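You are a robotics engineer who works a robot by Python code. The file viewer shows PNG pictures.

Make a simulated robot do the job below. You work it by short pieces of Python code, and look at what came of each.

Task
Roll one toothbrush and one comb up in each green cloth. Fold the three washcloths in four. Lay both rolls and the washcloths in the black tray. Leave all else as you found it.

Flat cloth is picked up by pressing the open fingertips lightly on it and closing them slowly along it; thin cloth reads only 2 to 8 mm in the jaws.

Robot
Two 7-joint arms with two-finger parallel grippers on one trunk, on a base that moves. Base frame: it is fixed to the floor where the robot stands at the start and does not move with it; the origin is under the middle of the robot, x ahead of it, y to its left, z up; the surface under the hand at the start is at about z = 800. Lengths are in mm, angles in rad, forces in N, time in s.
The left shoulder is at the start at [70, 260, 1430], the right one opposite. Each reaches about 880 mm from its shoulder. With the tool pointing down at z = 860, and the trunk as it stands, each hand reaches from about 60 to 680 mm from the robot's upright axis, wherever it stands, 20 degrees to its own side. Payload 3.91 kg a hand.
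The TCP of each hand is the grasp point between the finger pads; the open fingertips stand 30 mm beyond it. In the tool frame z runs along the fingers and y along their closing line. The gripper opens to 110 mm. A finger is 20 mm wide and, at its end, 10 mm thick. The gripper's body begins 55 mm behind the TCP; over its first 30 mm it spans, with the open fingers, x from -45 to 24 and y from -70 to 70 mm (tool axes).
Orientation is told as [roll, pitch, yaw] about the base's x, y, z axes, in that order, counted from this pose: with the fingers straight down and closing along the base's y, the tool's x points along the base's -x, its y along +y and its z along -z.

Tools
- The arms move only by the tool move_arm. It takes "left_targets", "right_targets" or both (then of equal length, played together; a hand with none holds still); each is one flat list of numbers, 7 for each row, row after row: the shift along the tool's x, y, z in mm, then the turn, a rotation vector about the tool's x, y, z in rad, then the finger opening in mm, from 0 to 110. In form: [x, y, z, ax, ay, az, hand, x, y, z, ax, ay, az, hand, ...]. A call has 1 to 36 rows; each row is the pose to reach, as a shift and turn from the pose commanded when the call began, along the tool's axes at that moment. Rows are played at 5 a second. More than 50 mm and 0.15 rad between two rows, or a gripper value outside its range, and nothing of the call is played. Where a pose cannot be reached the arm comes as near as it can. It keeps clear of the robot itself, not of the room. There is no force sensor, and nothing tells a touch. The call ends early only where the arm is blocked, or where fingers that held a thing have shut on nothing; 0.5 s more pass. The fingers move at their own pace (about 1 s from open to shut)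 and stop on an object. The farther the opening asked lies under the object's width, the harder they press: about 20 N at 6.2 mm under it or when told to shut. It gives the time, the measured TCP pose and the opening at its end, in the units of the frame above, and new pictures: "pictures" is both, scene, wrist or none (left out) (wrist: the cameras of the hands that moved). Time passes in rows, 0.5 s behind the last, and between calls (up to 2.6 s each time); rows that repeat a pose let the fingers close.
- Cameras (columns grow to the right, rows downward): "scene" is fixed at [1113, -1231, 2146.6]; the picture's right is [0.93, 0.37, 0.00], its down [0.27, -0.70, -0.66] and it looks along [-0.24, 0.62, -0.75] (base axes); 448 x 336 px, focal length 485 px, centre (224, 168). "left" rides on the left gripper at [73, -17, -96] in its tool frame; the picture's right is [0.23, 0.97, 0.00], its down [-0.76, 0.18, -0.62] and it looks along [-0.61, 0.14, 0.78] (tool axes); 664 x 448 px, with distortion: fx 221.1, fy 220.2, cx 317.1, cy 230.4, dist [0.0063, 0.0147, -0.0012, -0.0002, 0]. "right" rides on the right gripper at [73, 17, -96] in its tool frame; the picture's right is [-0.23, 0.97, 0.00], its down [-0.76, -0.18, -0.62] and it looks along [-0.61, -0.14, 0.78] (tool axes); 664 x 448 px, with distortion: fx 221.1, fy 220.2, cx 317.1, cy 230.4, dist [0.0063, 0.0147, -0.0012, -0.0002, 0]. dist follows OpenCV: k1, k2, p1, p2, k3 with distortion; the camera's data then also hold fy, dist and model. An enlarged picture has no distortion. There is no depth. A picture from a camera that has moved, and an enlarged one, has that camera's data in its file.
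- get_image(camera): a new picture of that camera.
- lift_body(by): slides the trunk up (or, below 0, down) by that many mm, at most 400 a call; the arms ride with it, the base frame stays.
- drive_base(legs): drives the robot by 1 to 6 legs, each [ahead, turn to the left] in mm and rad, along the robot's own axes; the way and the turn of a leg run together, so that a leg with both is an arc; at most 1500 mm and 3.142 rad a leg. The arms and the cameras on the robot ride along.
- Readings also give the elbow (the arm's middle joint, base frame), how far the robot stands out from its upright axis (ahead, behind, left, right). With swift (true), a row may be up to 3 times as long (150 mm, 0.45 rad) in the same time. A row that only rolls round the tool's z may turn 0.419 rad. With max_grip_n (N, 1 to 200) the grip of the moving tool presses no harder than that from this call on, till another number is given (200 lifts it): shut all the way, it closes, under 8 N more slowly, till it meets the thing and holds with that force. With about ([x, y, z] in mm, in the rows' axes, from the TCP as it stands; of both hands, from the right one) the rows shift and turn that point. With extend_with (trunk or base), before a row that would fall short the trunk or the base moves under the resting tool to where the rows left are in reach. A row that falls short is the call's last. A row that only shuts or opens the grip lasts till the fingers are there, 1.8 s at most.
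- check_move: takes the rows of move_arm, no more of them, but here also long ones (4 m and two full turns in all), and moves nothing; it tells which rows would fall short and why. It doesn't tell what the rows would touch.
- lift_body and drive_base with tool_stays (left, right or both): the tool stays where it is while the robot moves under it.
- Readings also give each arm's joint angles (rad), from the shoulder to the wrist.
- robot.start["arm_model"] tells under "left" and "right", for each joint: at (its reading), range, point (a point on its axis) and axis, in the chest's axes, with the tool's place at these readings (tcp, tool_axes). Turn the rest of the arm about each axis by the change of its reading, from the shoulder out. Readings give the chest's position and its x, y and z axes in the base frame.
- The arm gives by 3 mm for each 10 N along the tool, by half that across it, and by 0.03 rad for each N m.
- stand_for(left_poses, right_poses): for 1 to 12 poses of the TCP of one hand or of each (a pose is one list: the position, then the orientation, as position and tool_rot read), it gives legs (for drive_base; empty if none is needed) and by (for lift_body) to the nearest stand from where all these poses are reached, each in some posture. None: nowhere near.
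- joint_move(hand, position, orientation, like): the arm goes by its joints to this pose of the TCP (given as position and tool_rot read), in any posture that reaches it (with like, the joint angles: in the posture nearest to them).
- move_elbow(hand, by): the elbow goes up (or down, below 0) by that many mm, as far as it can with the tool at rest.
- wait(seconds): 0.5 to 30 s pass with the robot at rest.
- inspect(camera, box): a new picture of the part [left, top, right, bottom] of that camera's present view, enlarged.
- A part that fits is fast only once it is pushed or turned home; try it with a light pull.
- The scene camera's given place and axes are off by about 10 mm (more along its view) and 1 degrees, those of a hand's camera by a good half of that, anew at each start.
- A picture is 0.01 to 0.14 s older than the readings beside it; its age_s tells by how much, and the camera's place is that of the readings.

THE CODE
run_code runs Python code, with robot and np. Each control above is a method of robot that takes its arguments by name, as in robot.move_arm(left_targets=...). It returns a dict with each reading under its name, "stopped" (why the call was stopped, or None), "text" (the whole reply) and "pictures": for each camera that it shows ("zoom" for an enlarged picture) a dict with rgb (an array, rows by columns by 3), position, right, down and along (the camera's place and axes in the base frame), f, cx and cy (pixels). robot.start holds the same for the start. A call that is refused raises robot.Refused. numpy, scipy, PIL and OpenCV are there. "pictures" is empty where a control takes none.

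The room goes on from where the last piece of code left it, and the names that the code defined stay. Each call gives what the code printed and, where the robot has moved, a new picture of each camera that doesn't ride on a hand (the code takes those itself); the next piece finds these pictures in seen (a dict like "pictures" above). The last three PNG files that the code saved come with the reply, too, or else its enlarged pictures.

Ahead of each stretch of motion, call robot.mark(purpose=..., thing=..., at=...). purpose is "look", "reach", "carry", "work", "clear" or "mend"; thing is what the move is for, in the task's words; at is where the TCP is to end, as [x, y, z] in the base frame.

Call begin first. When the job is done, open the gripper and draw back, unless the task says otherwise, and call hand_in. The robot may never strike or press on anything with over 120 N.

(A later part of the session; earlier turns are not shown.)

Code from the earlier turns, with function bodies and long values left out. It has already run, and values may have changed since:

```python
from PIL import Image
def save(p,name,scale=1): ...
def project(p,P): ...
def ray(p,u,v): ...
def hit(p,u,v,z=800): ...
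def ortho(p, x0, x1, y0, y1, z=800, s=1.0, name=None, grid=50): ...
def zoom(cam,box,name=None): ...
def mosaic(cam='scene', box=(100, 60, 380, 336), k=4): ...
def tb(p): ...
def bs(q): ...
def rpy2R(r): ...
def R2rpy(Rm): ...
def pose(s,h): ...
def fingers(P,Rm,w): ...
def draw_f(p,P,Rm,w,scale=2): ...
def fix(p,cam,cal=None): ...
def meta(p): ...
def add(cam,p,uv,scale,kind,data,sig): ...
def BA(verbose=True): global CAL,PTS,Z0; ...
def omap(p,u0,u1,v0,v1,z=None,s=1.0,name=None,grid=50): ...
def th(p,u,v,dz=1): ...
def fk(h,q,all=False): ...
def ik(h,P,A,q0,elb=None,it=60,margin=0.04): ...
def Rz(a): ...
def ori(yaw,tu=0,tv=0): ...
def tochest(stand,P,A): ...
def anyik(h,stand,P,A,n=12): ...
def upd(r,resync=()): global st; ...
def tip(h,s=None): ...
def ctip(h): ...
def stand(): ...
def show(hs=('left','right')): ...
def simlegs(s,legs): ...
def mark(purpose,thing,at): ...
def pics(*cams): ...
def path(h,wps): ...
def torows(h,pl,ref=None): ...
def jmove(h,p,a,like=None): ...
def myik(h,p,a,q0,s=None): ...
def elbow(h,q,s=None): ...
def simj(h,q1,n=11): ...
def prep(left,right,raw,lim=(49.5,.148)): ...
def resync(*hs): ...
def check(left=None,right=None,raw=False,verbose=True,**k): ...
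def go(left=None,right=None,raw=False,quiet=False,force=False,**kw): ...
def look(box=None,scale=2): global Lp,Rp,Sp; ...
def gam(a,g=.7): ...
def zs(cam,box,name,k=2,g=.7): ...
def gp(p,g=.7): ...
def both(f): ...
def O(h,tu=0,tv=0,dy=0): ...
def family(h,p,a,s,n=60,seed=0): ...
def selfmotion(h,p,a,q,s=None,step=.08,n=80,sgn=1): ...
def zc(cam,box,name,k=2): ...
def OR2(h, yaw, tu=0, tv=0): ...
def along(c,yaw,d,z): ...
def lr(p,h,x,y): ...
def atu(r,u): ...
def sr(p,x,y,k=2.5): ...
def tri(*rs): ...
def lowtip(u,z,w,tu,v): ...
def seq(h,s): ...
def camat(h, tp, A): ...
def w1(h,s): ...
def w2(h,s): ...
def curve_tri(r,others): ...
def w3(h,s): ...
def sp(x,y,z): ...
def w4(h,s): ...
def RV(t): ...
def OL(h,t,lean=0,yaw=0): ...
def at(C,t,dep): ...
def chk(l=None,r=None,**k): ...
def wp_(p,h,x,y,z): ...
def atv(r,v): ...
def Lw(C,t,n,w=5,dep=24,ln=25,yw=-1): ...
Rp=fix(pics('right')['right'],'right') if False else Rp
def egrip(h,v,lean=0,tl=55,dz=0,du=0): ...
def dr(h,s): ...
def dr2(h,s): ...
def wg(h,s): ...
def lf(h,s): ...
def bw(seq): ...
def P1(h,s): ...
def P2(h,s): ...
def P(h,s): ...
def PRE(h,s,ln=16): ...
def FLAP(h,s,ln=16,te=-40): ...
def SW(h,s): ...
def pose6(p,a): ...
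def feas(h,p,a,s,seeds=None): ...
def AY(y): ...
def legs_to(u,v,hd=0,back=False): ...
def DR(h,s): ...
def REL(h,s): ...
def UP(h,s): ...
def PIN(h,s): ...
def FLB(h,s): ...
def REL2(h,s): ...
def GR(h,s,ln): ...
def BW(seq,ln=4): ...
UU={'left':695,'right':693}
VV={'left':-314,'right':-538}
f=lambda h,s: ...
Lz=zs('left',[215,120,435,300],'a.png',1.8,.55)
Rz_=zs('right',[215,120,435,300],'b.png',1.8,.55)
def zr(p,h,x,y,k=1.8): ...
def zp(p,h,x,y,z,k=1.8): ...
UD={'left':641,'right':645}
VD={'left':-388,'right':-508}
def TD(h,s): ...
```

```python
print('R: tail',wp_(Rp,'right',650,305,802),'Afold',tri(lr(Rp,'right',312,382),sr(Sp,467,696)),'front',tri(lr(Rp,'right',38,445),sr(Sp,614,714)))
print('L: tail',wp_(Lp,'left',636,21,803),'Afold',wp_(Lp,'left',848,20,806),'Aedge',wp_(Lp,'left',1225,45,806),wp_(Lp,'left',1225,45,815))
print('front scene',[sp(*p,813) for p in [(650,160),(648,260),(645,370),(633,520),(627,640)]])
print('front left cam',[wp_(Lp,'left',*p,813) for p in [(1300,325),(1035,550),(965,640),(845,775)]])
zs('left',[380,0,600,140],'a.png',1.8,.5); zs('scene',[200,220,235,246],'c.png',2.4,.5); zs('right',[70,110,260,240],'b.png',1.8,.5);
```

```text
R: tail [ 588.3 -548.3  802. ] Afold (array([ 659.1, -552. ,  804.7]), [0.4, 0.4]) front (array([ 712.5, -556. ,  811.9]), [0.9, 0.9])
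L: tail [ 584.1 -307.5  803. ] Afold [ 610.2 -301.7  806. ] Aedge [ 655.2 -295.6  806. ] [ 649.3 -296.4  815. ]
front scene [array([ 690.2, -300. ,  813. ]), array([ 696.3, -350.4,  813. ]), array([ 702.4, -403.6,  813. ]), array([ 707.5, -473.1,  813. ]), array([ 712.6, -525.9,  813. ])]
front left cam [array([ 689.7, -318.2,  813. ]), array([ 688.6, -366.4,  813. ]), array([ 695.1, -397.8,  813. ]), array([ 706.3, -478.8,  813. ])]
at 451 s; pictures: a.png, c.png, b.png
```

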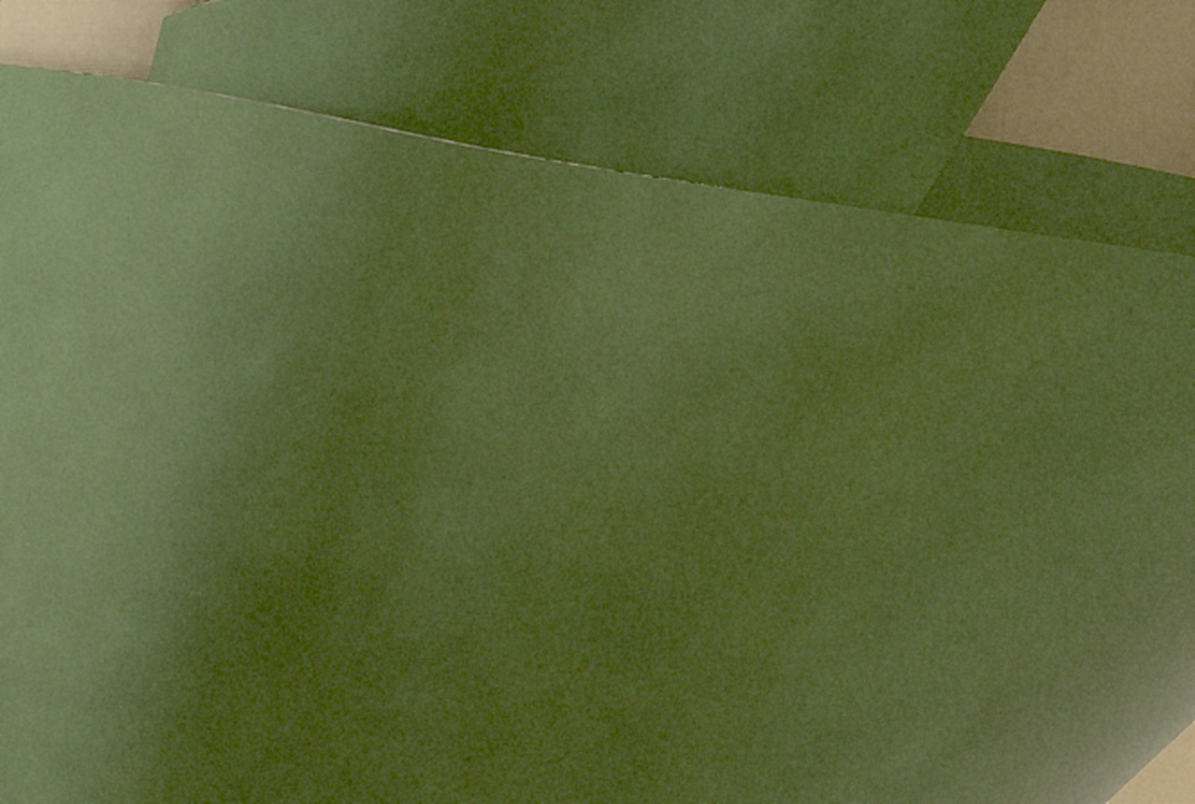

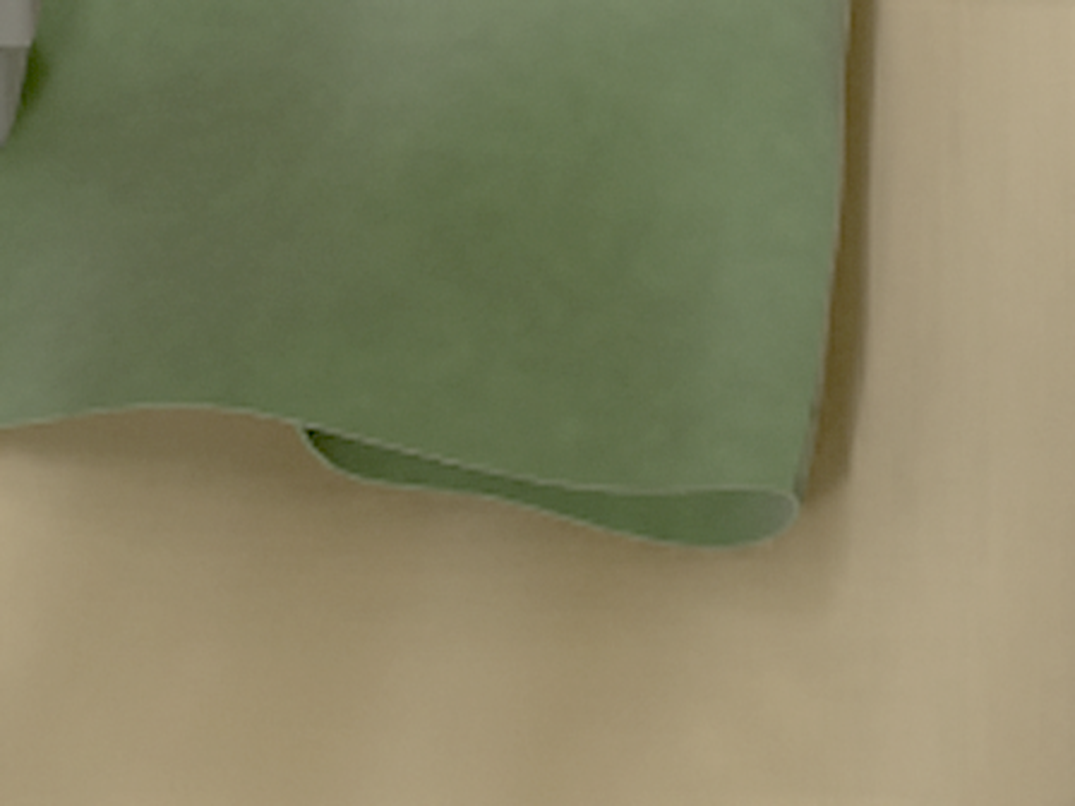

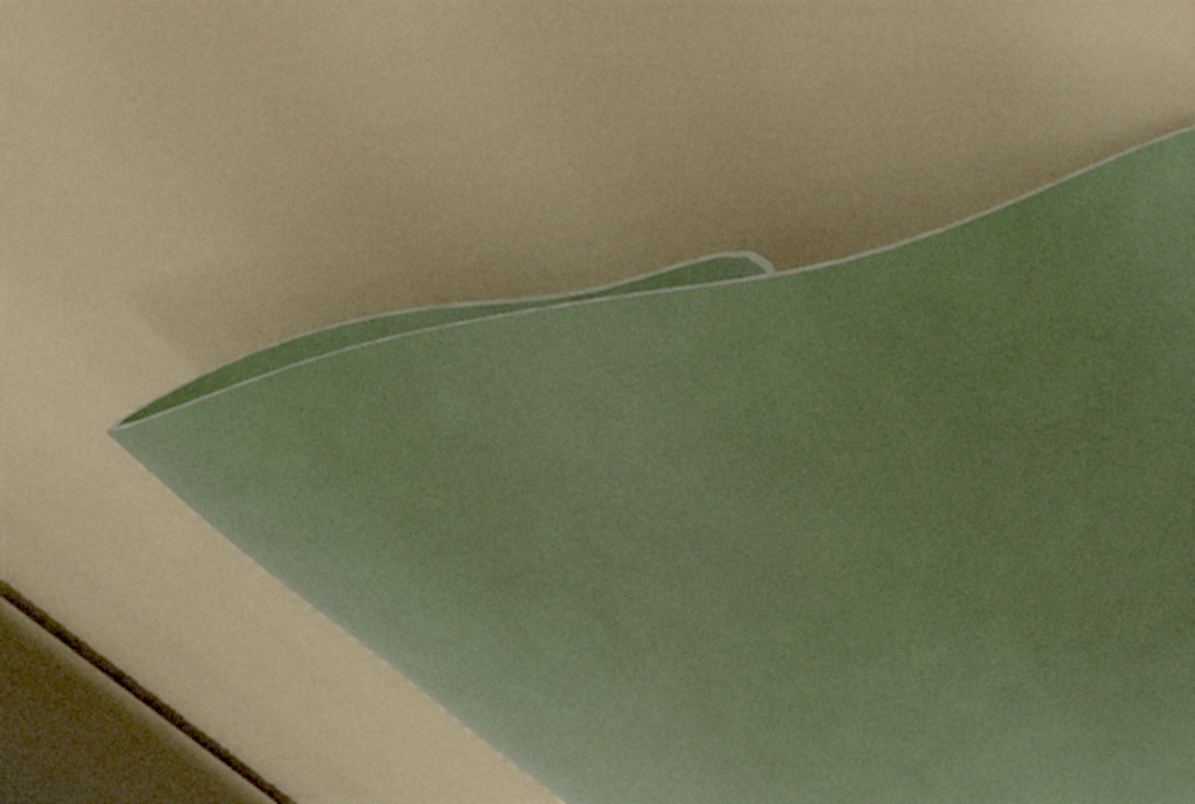

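```python
A8={h:OL(h,-2,8) for h in ('left','right')}; A0={h:OL(h,0,16) for h in ('left','right')}
L=[((604,-388,804),A8['left'],0,2),((604,-388,804),A8['left'],0,4),((596,-388,804),A8['left'],0,1),((436,-388,804.5),OL('left',0,14),0,10),((430,-388,804.5),OL('left',0,14),0,1)]
R=[((610,-510,812),A8['right'],0,1),((632,-516,816),OL('right',0,14),4,2),((632,-516,801.8),OL('right',0,14),4,3),((624,-516,801.8),OL('right',0,14),4,1),((458,-516,801.8),OL('right',0,14),4,10),((452,-516,801.8),OL('right',0,14),4,1)]
ok,t=chk(L,R); print(t)
if ok:
    mark('mend','green cloth roll',(440,-450,802))
    go(L,R)
    look([130,160,250,250])
```

```text
18 rows: every row is in reach
left tip [ 429.7 -388.5  805.7] err [-0.3 -0.5  1.2] rot err [ 0.   0.1 -0. ] w 1.8 q [ 0.47  0.31 -1.28  1.61 -1.07 -0.86  0.76] elb [ 367.  -78. 1106.]
right tip [ 451.8 -515.4  803.5] err [-0.2  0.6  1.7] rot err [-0.  -0.1  0.2] w 3.9 q [ 0.4   0.42 -1.12  1.64 -1.09 -0.84  0.64] elb [ 357. -814. 1108.]
t 455.0 stand [ 127.7 -429.6    1.2 1430.7]
wall s 18.1
at 455 s; pictures: scene, a.png, b.png, c.png
```

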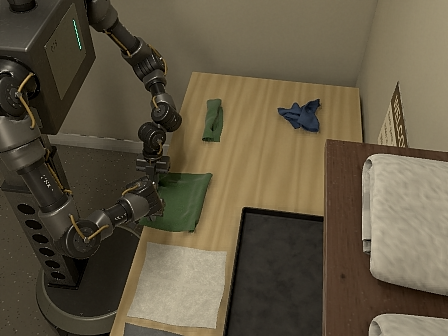

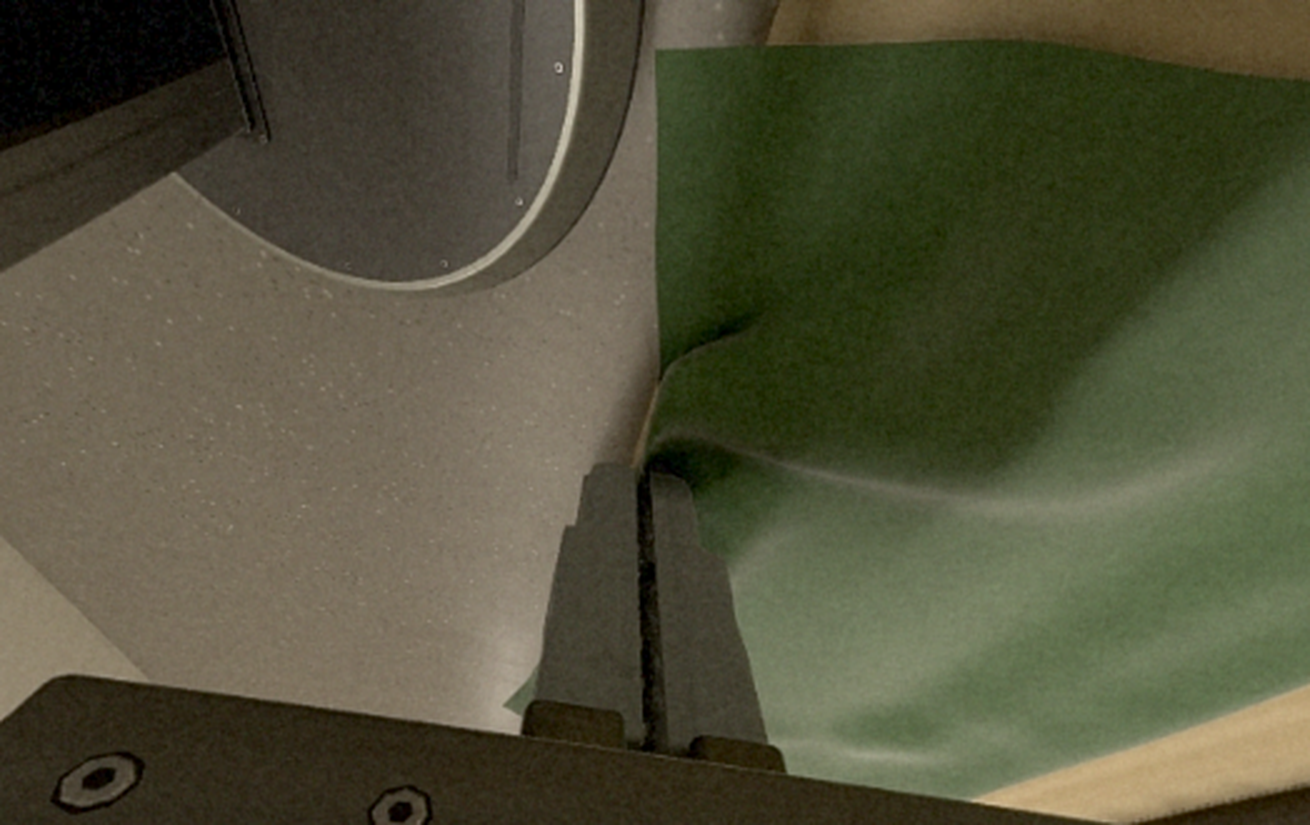

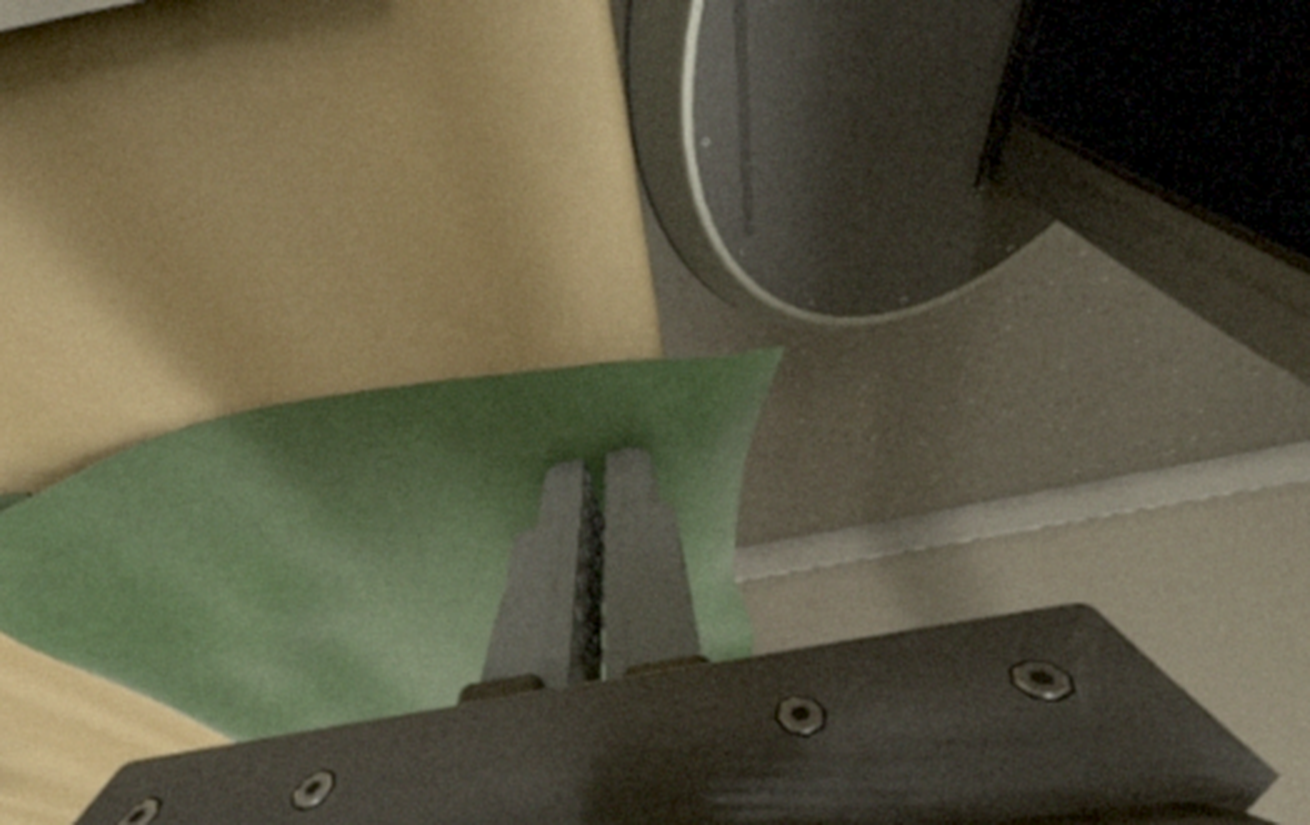

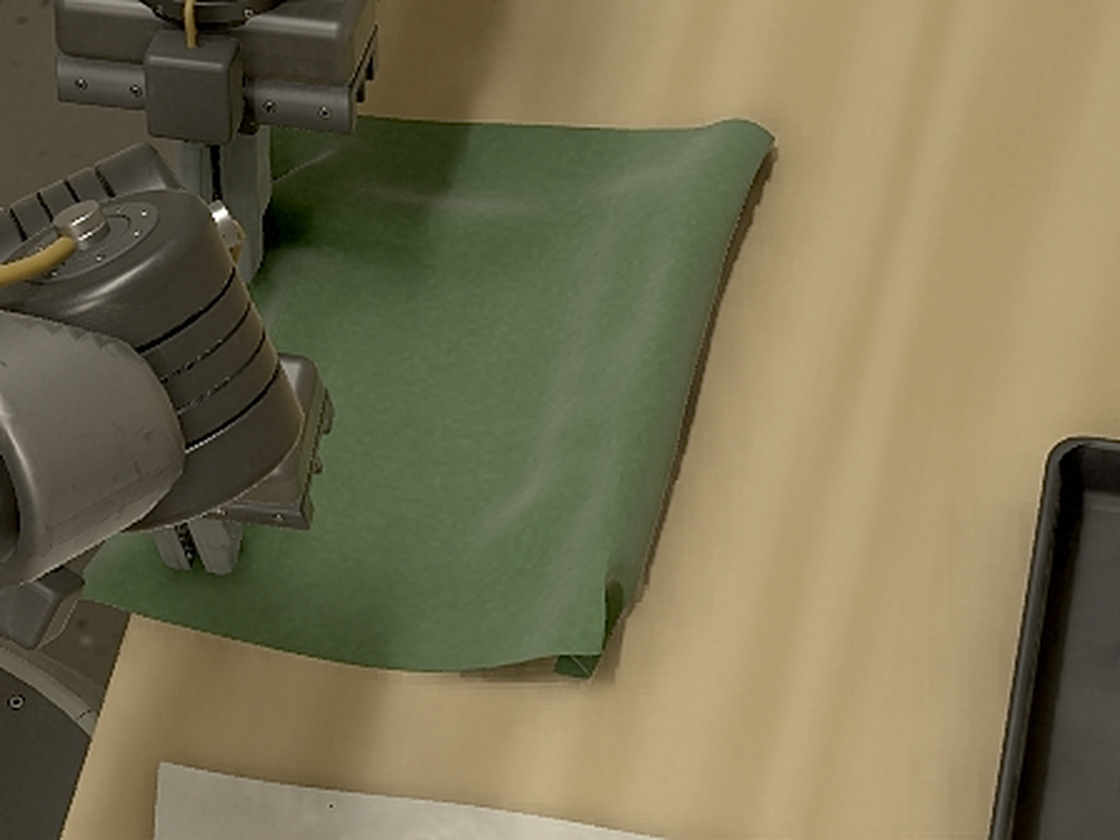

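```python
zc('scene',[170,168,222,235],'c.png',2.4); zs('scene',[181,216,205,238],'a.png',2.4,.5)
print('front',[sp(*p,812) for p in [(775,140),(735,230),(690,400),(650,550),(630,610)]],'streak',sp(500,530,806),sp(560,410,810),sp(600,260,810))
print('edge',wp_(Lp,'left',656,50,799),wp_(Rp,'right',783,348,799),wp_(Rp,'right',738,520,799))
```

```text
front [array([ 628.6, -298. ,  812. ]), array([ 620.6, -345.8,  812. ]), array([ 617.5, -430. ,  812. ]), array([ 614.8, -500. ,  812. ]), array([ 612.3, -527.1,  812. ])] streak [ 558. -495.  806.] [ 570.  -440.4  810. ] [ 571.5 -366.8  810. ]
edge [ 413.4 -310.   799. ] [ 405.8 -540.1  799. ] [ 417.8 -488.6  799. ]
at 455 s; pictures: c.png, a.png
```

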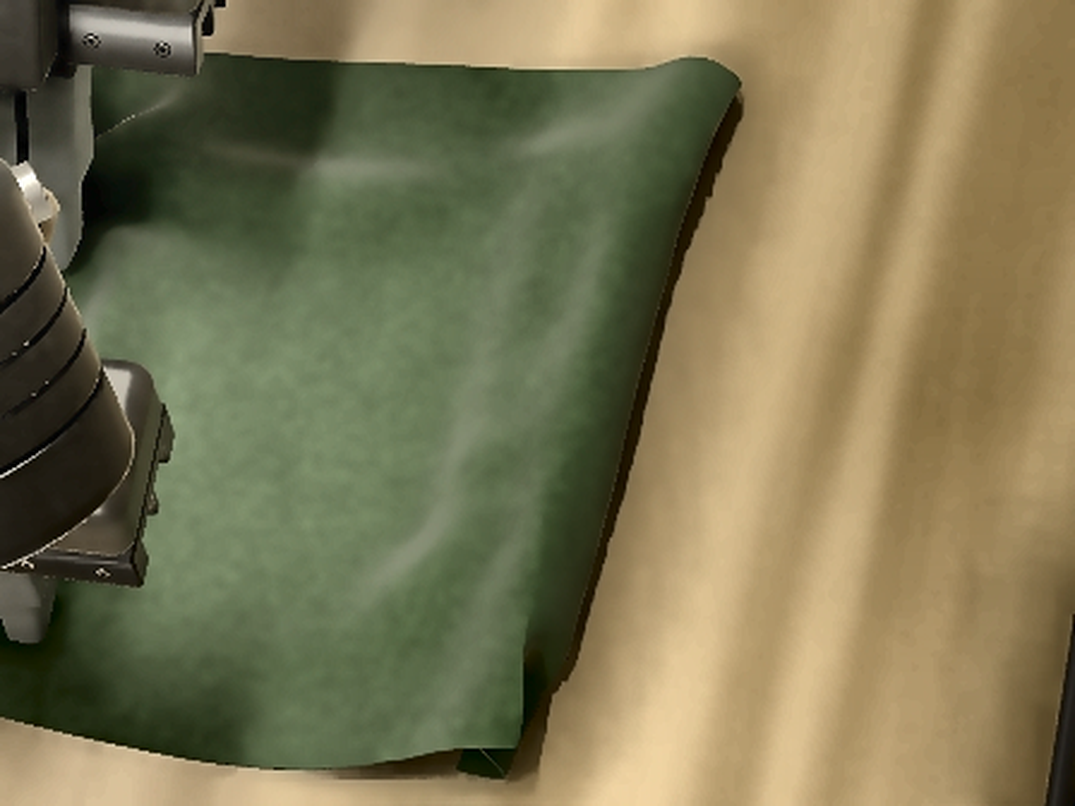

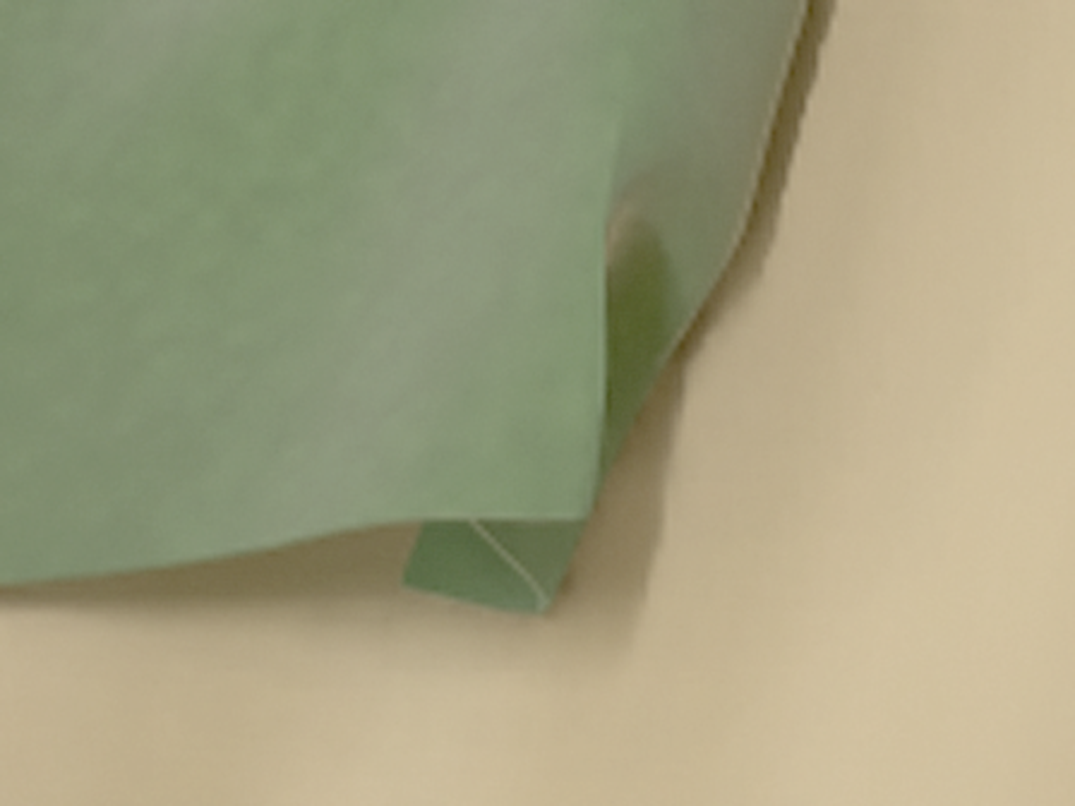

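```python
AL=OL('left',0,14); AR=OL('right',0,14)
L=[((430,-388,807),AL,0,2),((430,-388,807),AL,0,5),((424,-388,807),AL,0,1),((342,-388,812),AL,0,6),((336,-388,812),AL,0,1)]
R=[((456,-514,816),AR,4,1),((536,-508,826),AR,4,3),((538,-508,801.8),AR,4,3),((532,-508,801.8),AR,4,1),((450,-508,801.8),AR,4,6),((444,-508,801.8),AR,4,1)]
ok,t=chk(L+[((295,-388,812),AL,0,3)],R); print(t)
if ok:
    mark('mend','green cloth',(336,-388,812))
    go(L,R)
    look([115,160,235,250])
```

```text
18 rows: every row is in reach
left tip [ 335.6 -388.2  813.2] err [-0.4 -0.2  1.2] rot err [ 0.   0.1 -0. ] w 1.8 q [ 0.33  0.36 -1.35  1.82 -1.03 -1.04  0.83] elb [ 315.  -61. 1088.]
right tip [ 444.7 -508.3  803.5] err [ 0.7 -0.3  1.7] rot err [-0.1 -0.2  0.3] w 3.9 q [ 0.4   0.41 -1.15  1.65 -1.07 -0.85  0.66] elb [ 358. -810. 1107.]
t 458.4 stand [ 127.7 -429.6    1.2 1431.1]
wall s 14.7
at 459 s; pictures: scene, a.png, b.png, c.png
```

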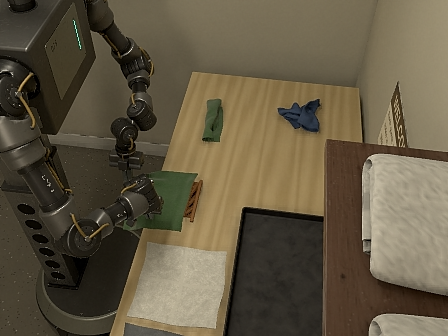

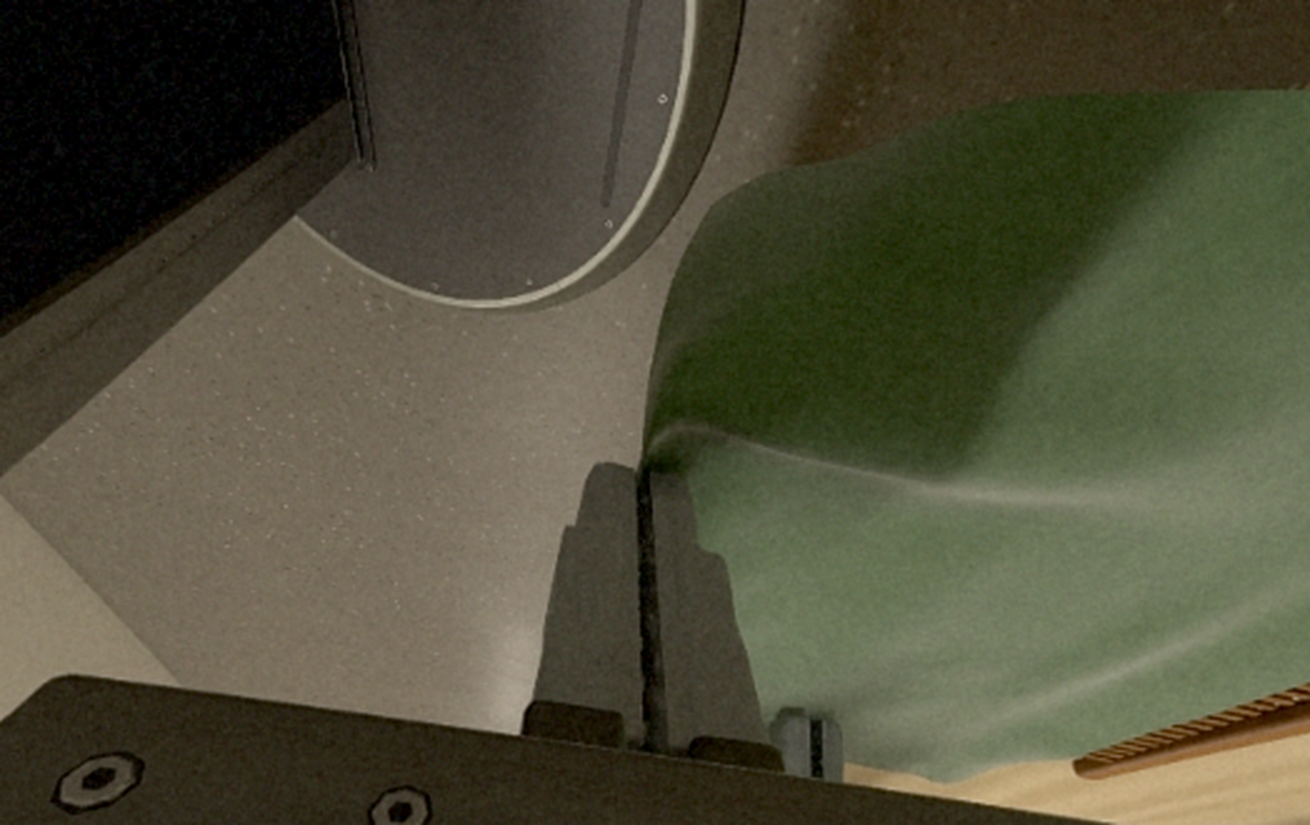

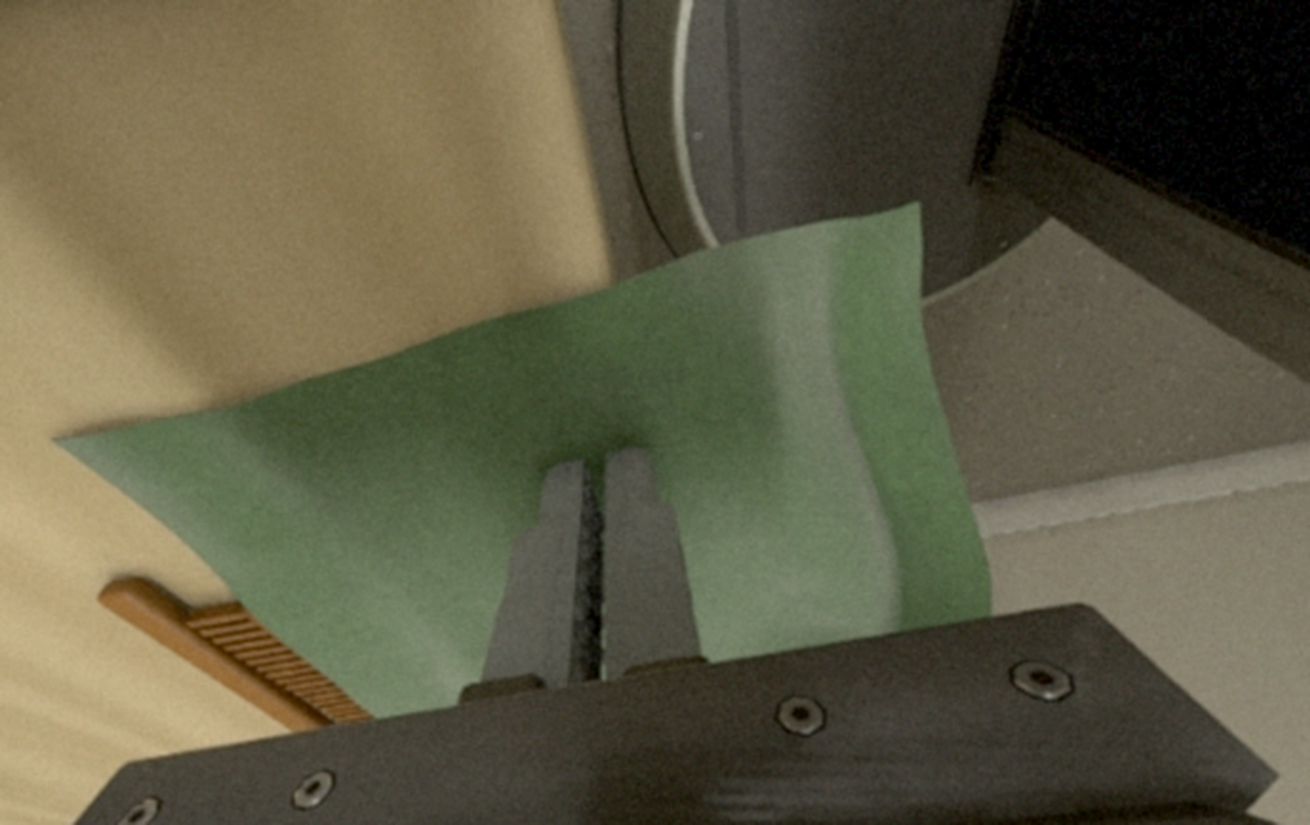

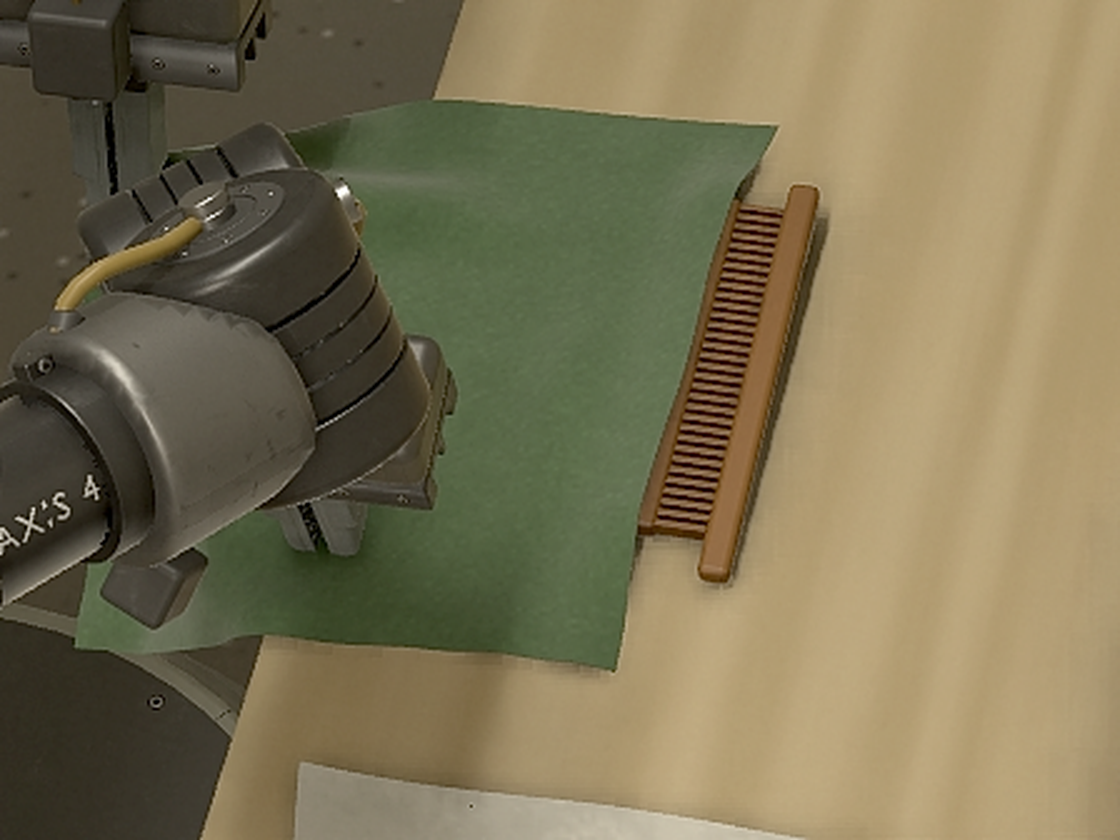

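```python
import time
print(stand()); show()
look([115,160,235,250])
```

```text
(np.float64(127.68219922218313), np.float64(-429.58032543610136), np.float64(1.1569819549785119), np.float64(1431.1))
left tip [ 335.6 -388.2  813.2] err [-0.4 -0.2  1.2] rot err [ 0.   0.1 -0. ] w 1.8 q [ 0.33  0.36 -1.35  1.82 -1.03 -1.04  0.83] elb [ 315.  -61. 1088.]
right tip [ 444.7 -508.3  803.5] err [ 0.7 -0.3  1.7] rot err [-0.1 -0.2  0.3] w 3.9 q [ 0.4   0.41 -1.15  1.65 -1.07 -0.85  0.66] elb [ 358. -810. 1107.]
t 458.4 stand [ 127.7 -429.6    1.2 1431.1]
at 459 s; pictures: a.png, b.png, c.png
```

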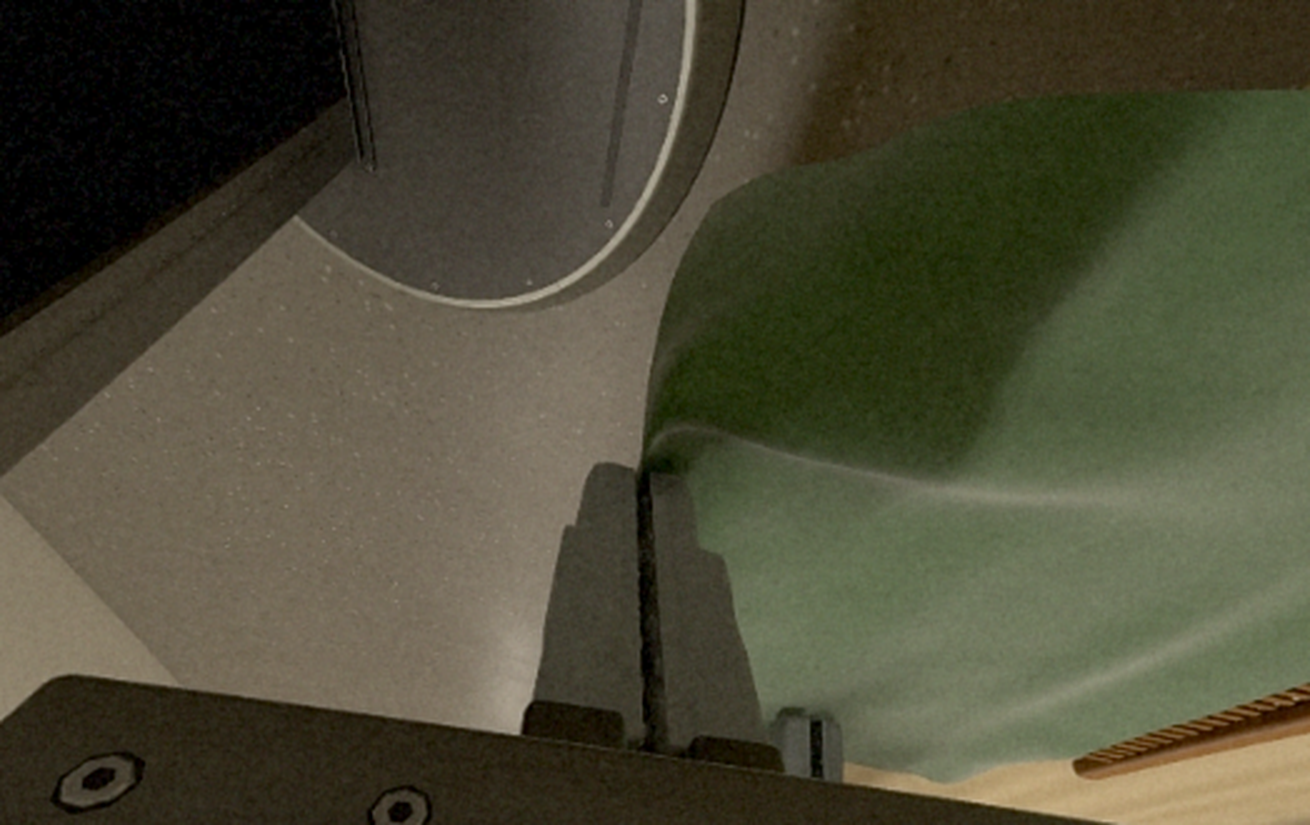

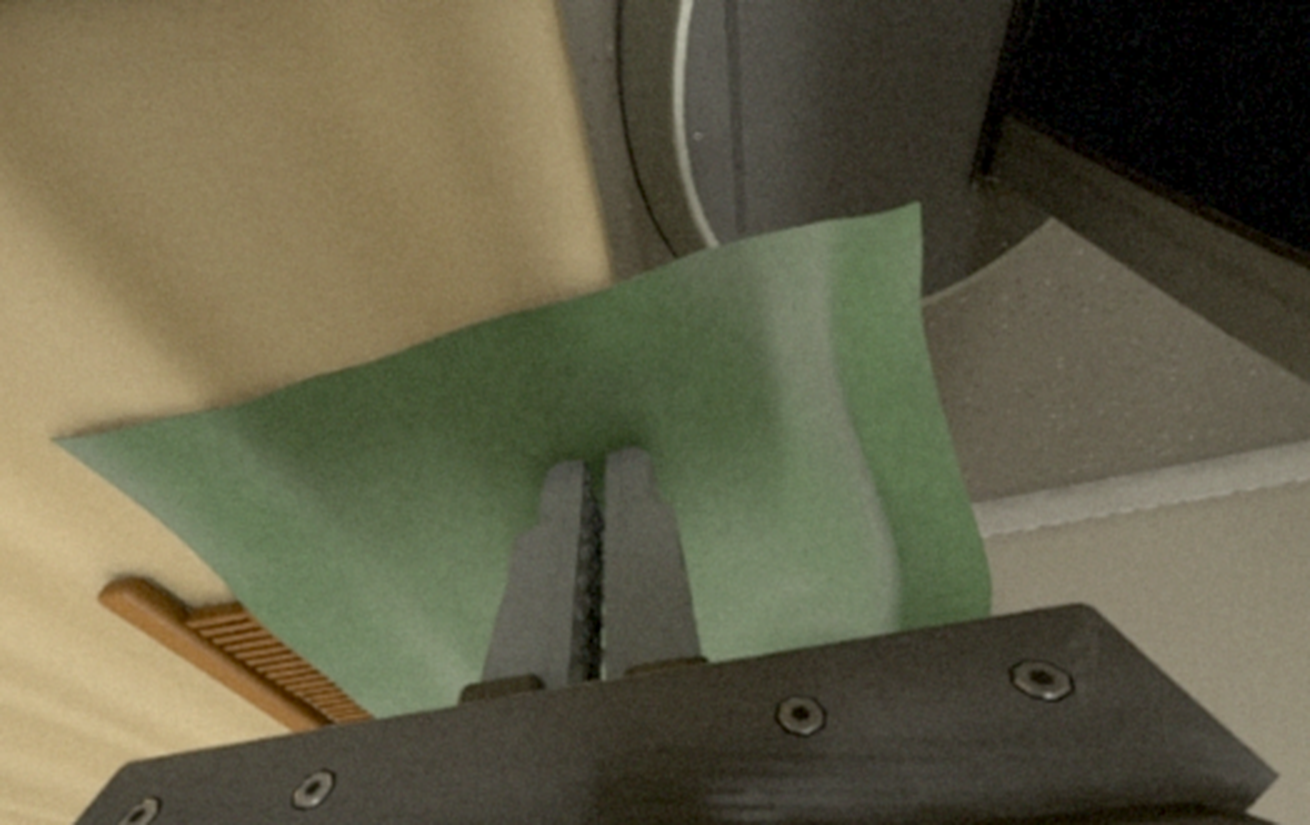

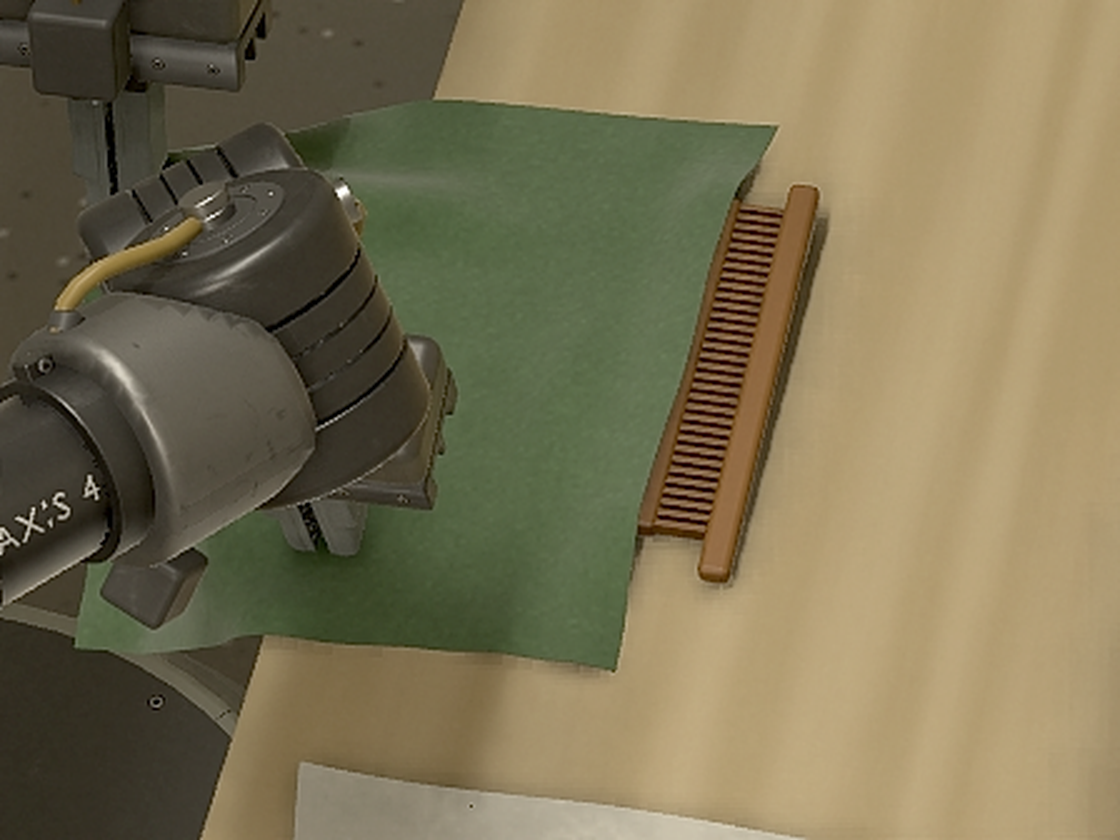

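```python
for nm,(x,y,z) in dict(comb_rr=(640,530,804),comb_rf=(703,535,803),comb_lf=(783,210,803),comb_lr=(738,203,804),brush_r=(714,575,806),brush_l=(804,190,812),brush_l2=(804,190,806),cl_fl=(778,126,801),cl_fr=(615,669,801),rim_l=(436,101,801),rim_r=(262,634,801)).items():
    print(nm,np.round(sp(x,y,z),1))
z1=zoom('scene',[175,170,225,230]); Image.fromarray(z1['rgb']).resize((1120,int(1120*z1['rgb'].shape[0]/z1['rgb'].shape[1])),Image.LANCZOS).save('c.png')
z2=zoom('right',[90,200,260,320]); Image.fromarray(z2['rgb']).save('b.png')
z3=zoom('left',[470,250,664,380]); Image.fromarray(z3['rgb']).save('a.png')
```

```text
comb_rr [ 557.6 -493.6  804. ]
comb_rf [ 580.7 -491.7  803. ]
comb_lf [ 582.1 -333.8  803. ]
comb_lr [ 564.3 -333.7  804. ]
brush_r [ 588.5 -510.8  806. ]
brush_l [ 590. -330.  812.]
brush_l2 [ 589. -325.  806.]
cl_fl [ 572.1 -289.5  801. ]
cl_fr [ 560.3 -553.   801. ]
rim_l [ 435.2 -296.9  801. ]
rim_r [ 431.6 -557.1  801. ]
at 459 s; pictures: c.png, b.png, a.png
```

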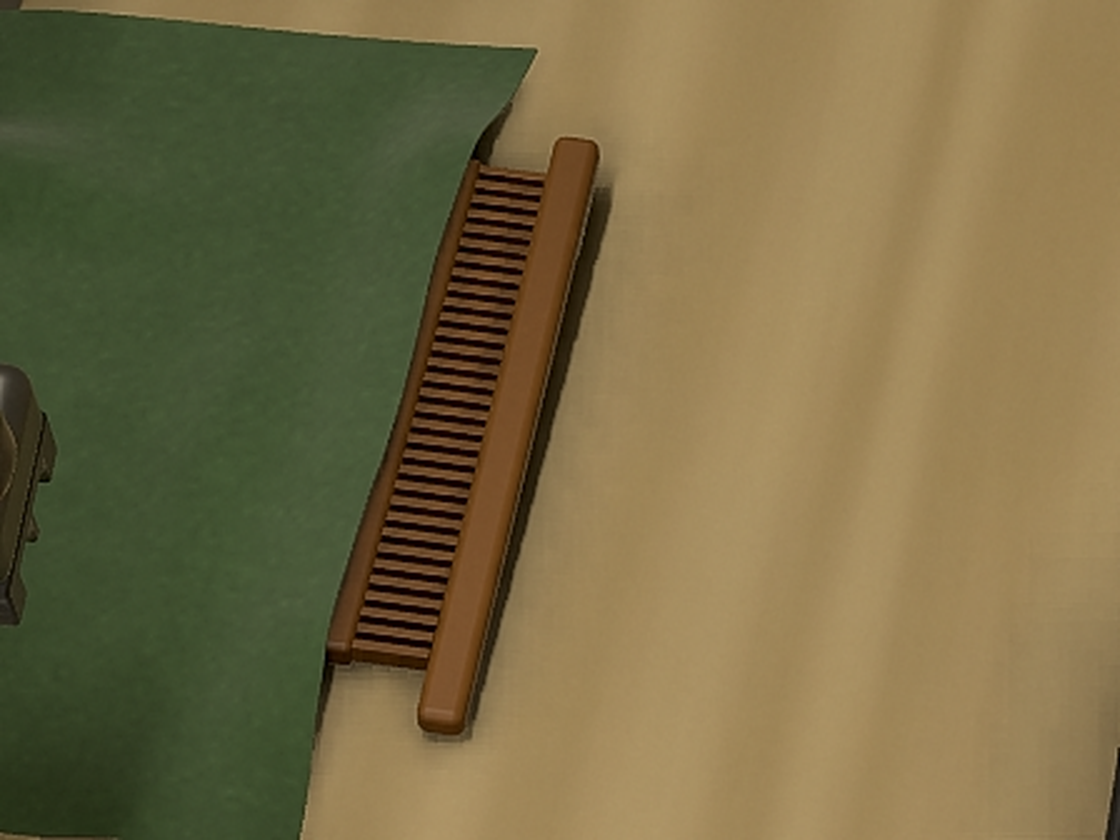

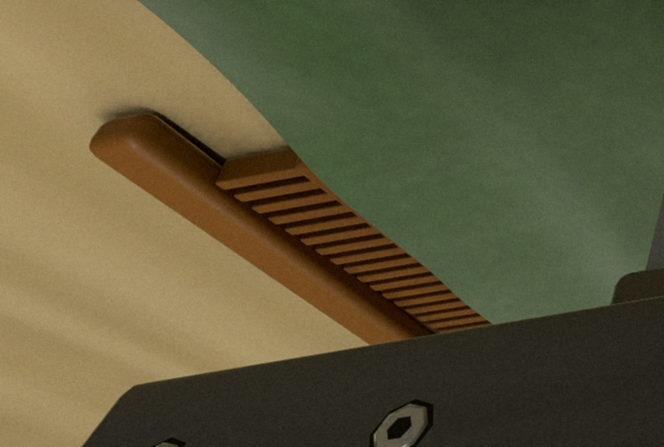

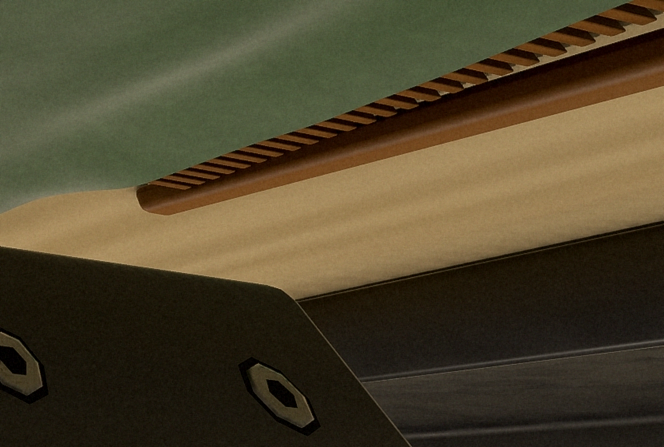

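```python
z3=zs('left',[560,215,664,300],'a.png',k=1.8)
z4=zs('left',[470,200,664,340],'b.png',k=1.8)
```

```text
at 459 s; pictures: a.png, b.png
```

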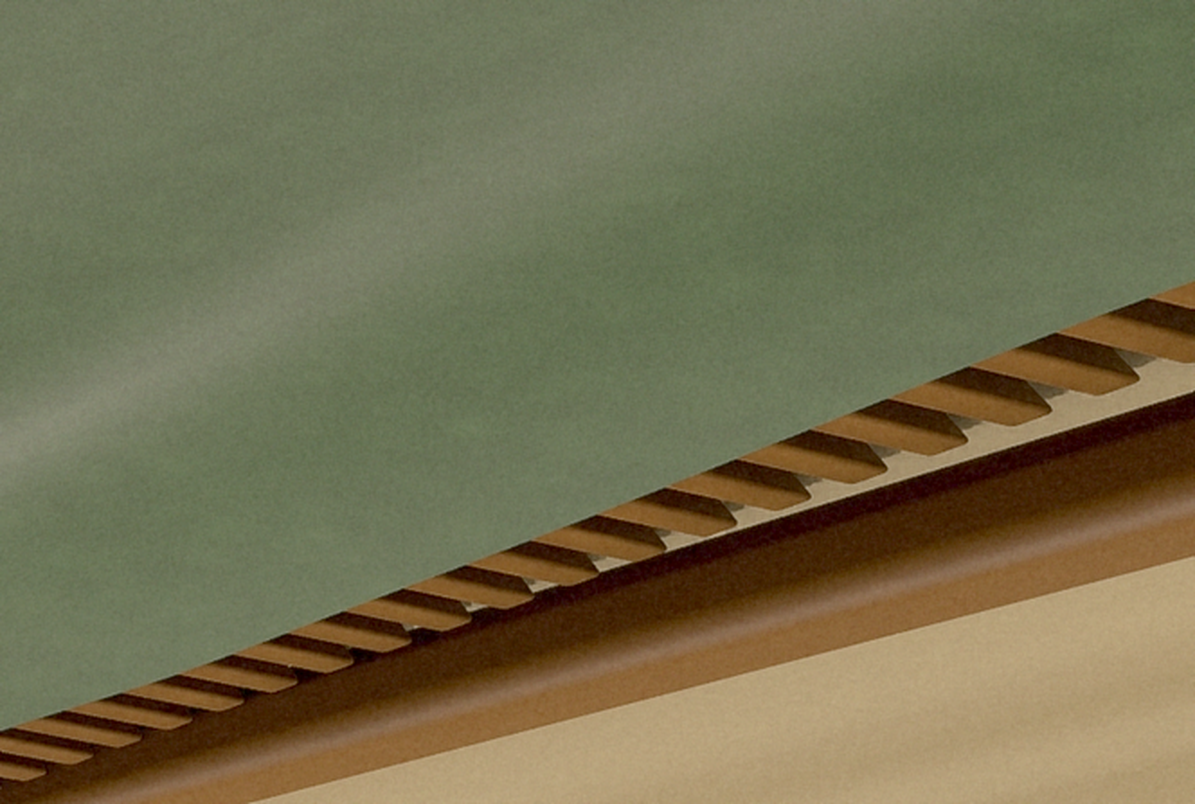

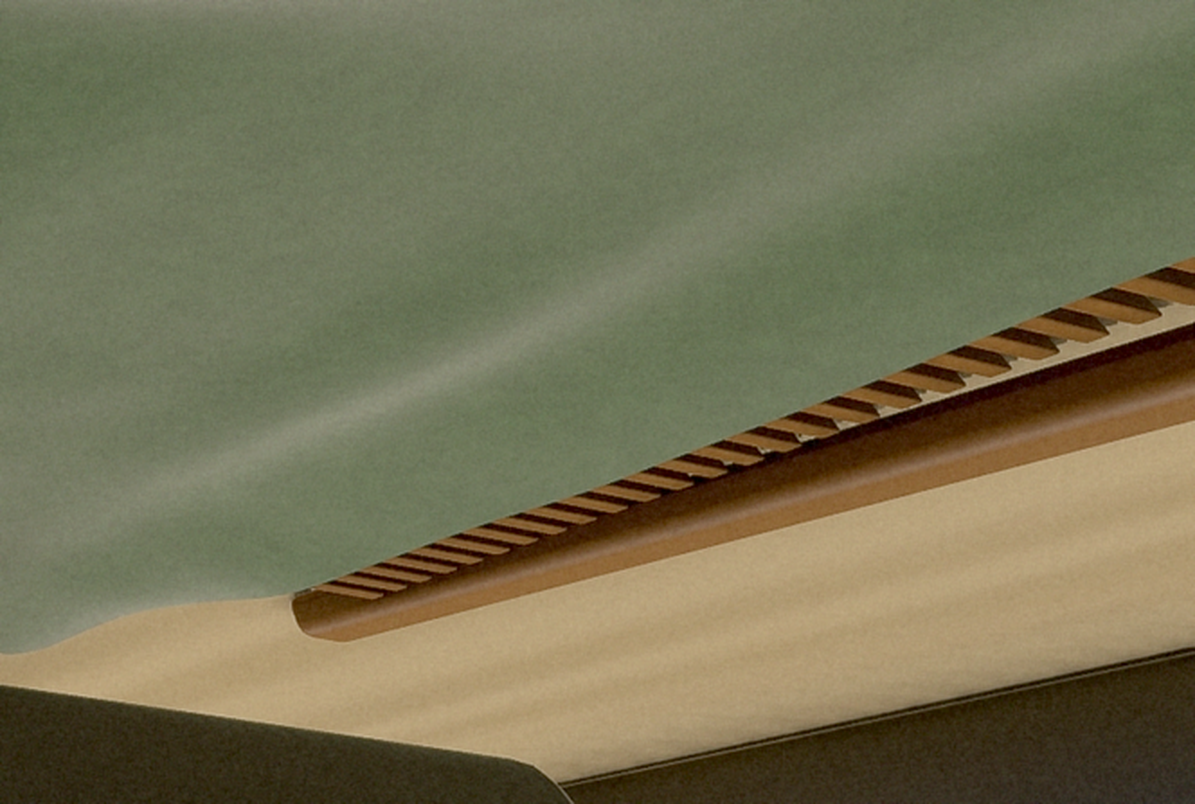

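```python
mark('mend','toothbrush',(589,-422,862))
Lw=[((336,-388,812),OL('left',0,14),0,1),((308,-388,811),OL('left',0,14),0,5),((308,-388,811),OL('left',0,14),0,2)]
Rw=[((446,-507,815),OL('right',0,13),6,1),((540,-450,848),OL('right',0,6),20,4),((588,-422,830),OL('right',0,2),26,3)]
go(Lw,Rw)
look([130,160,250,250])
```

```text
left tip [ 308.2 -388.1  811.8] err [ 0.2 -0.1  0.8] rot err [ 0.   0.1 -0. ] w 1.8 q [ 0.3   0.37 -1.4   1.86 -0.96 -1.09  0.81] elb [ 302.  -56. 1086.]
right tip [ 588.2 -421.9  830.9] err [0.2 0.1 0.9] rot err [ 0.  -0.1  0.2] w 26.8 q [ 0.87 -0.02 -1.44  0.98 -1.2  -0.62  0.84] elb [ 494. -642. 1192.]
t 461.2 stand [ 128.2 -428.9    1.2 1431.4]
wall s 8.8
at 461 s; pictures: scene, a.png, b.png, c.png
```

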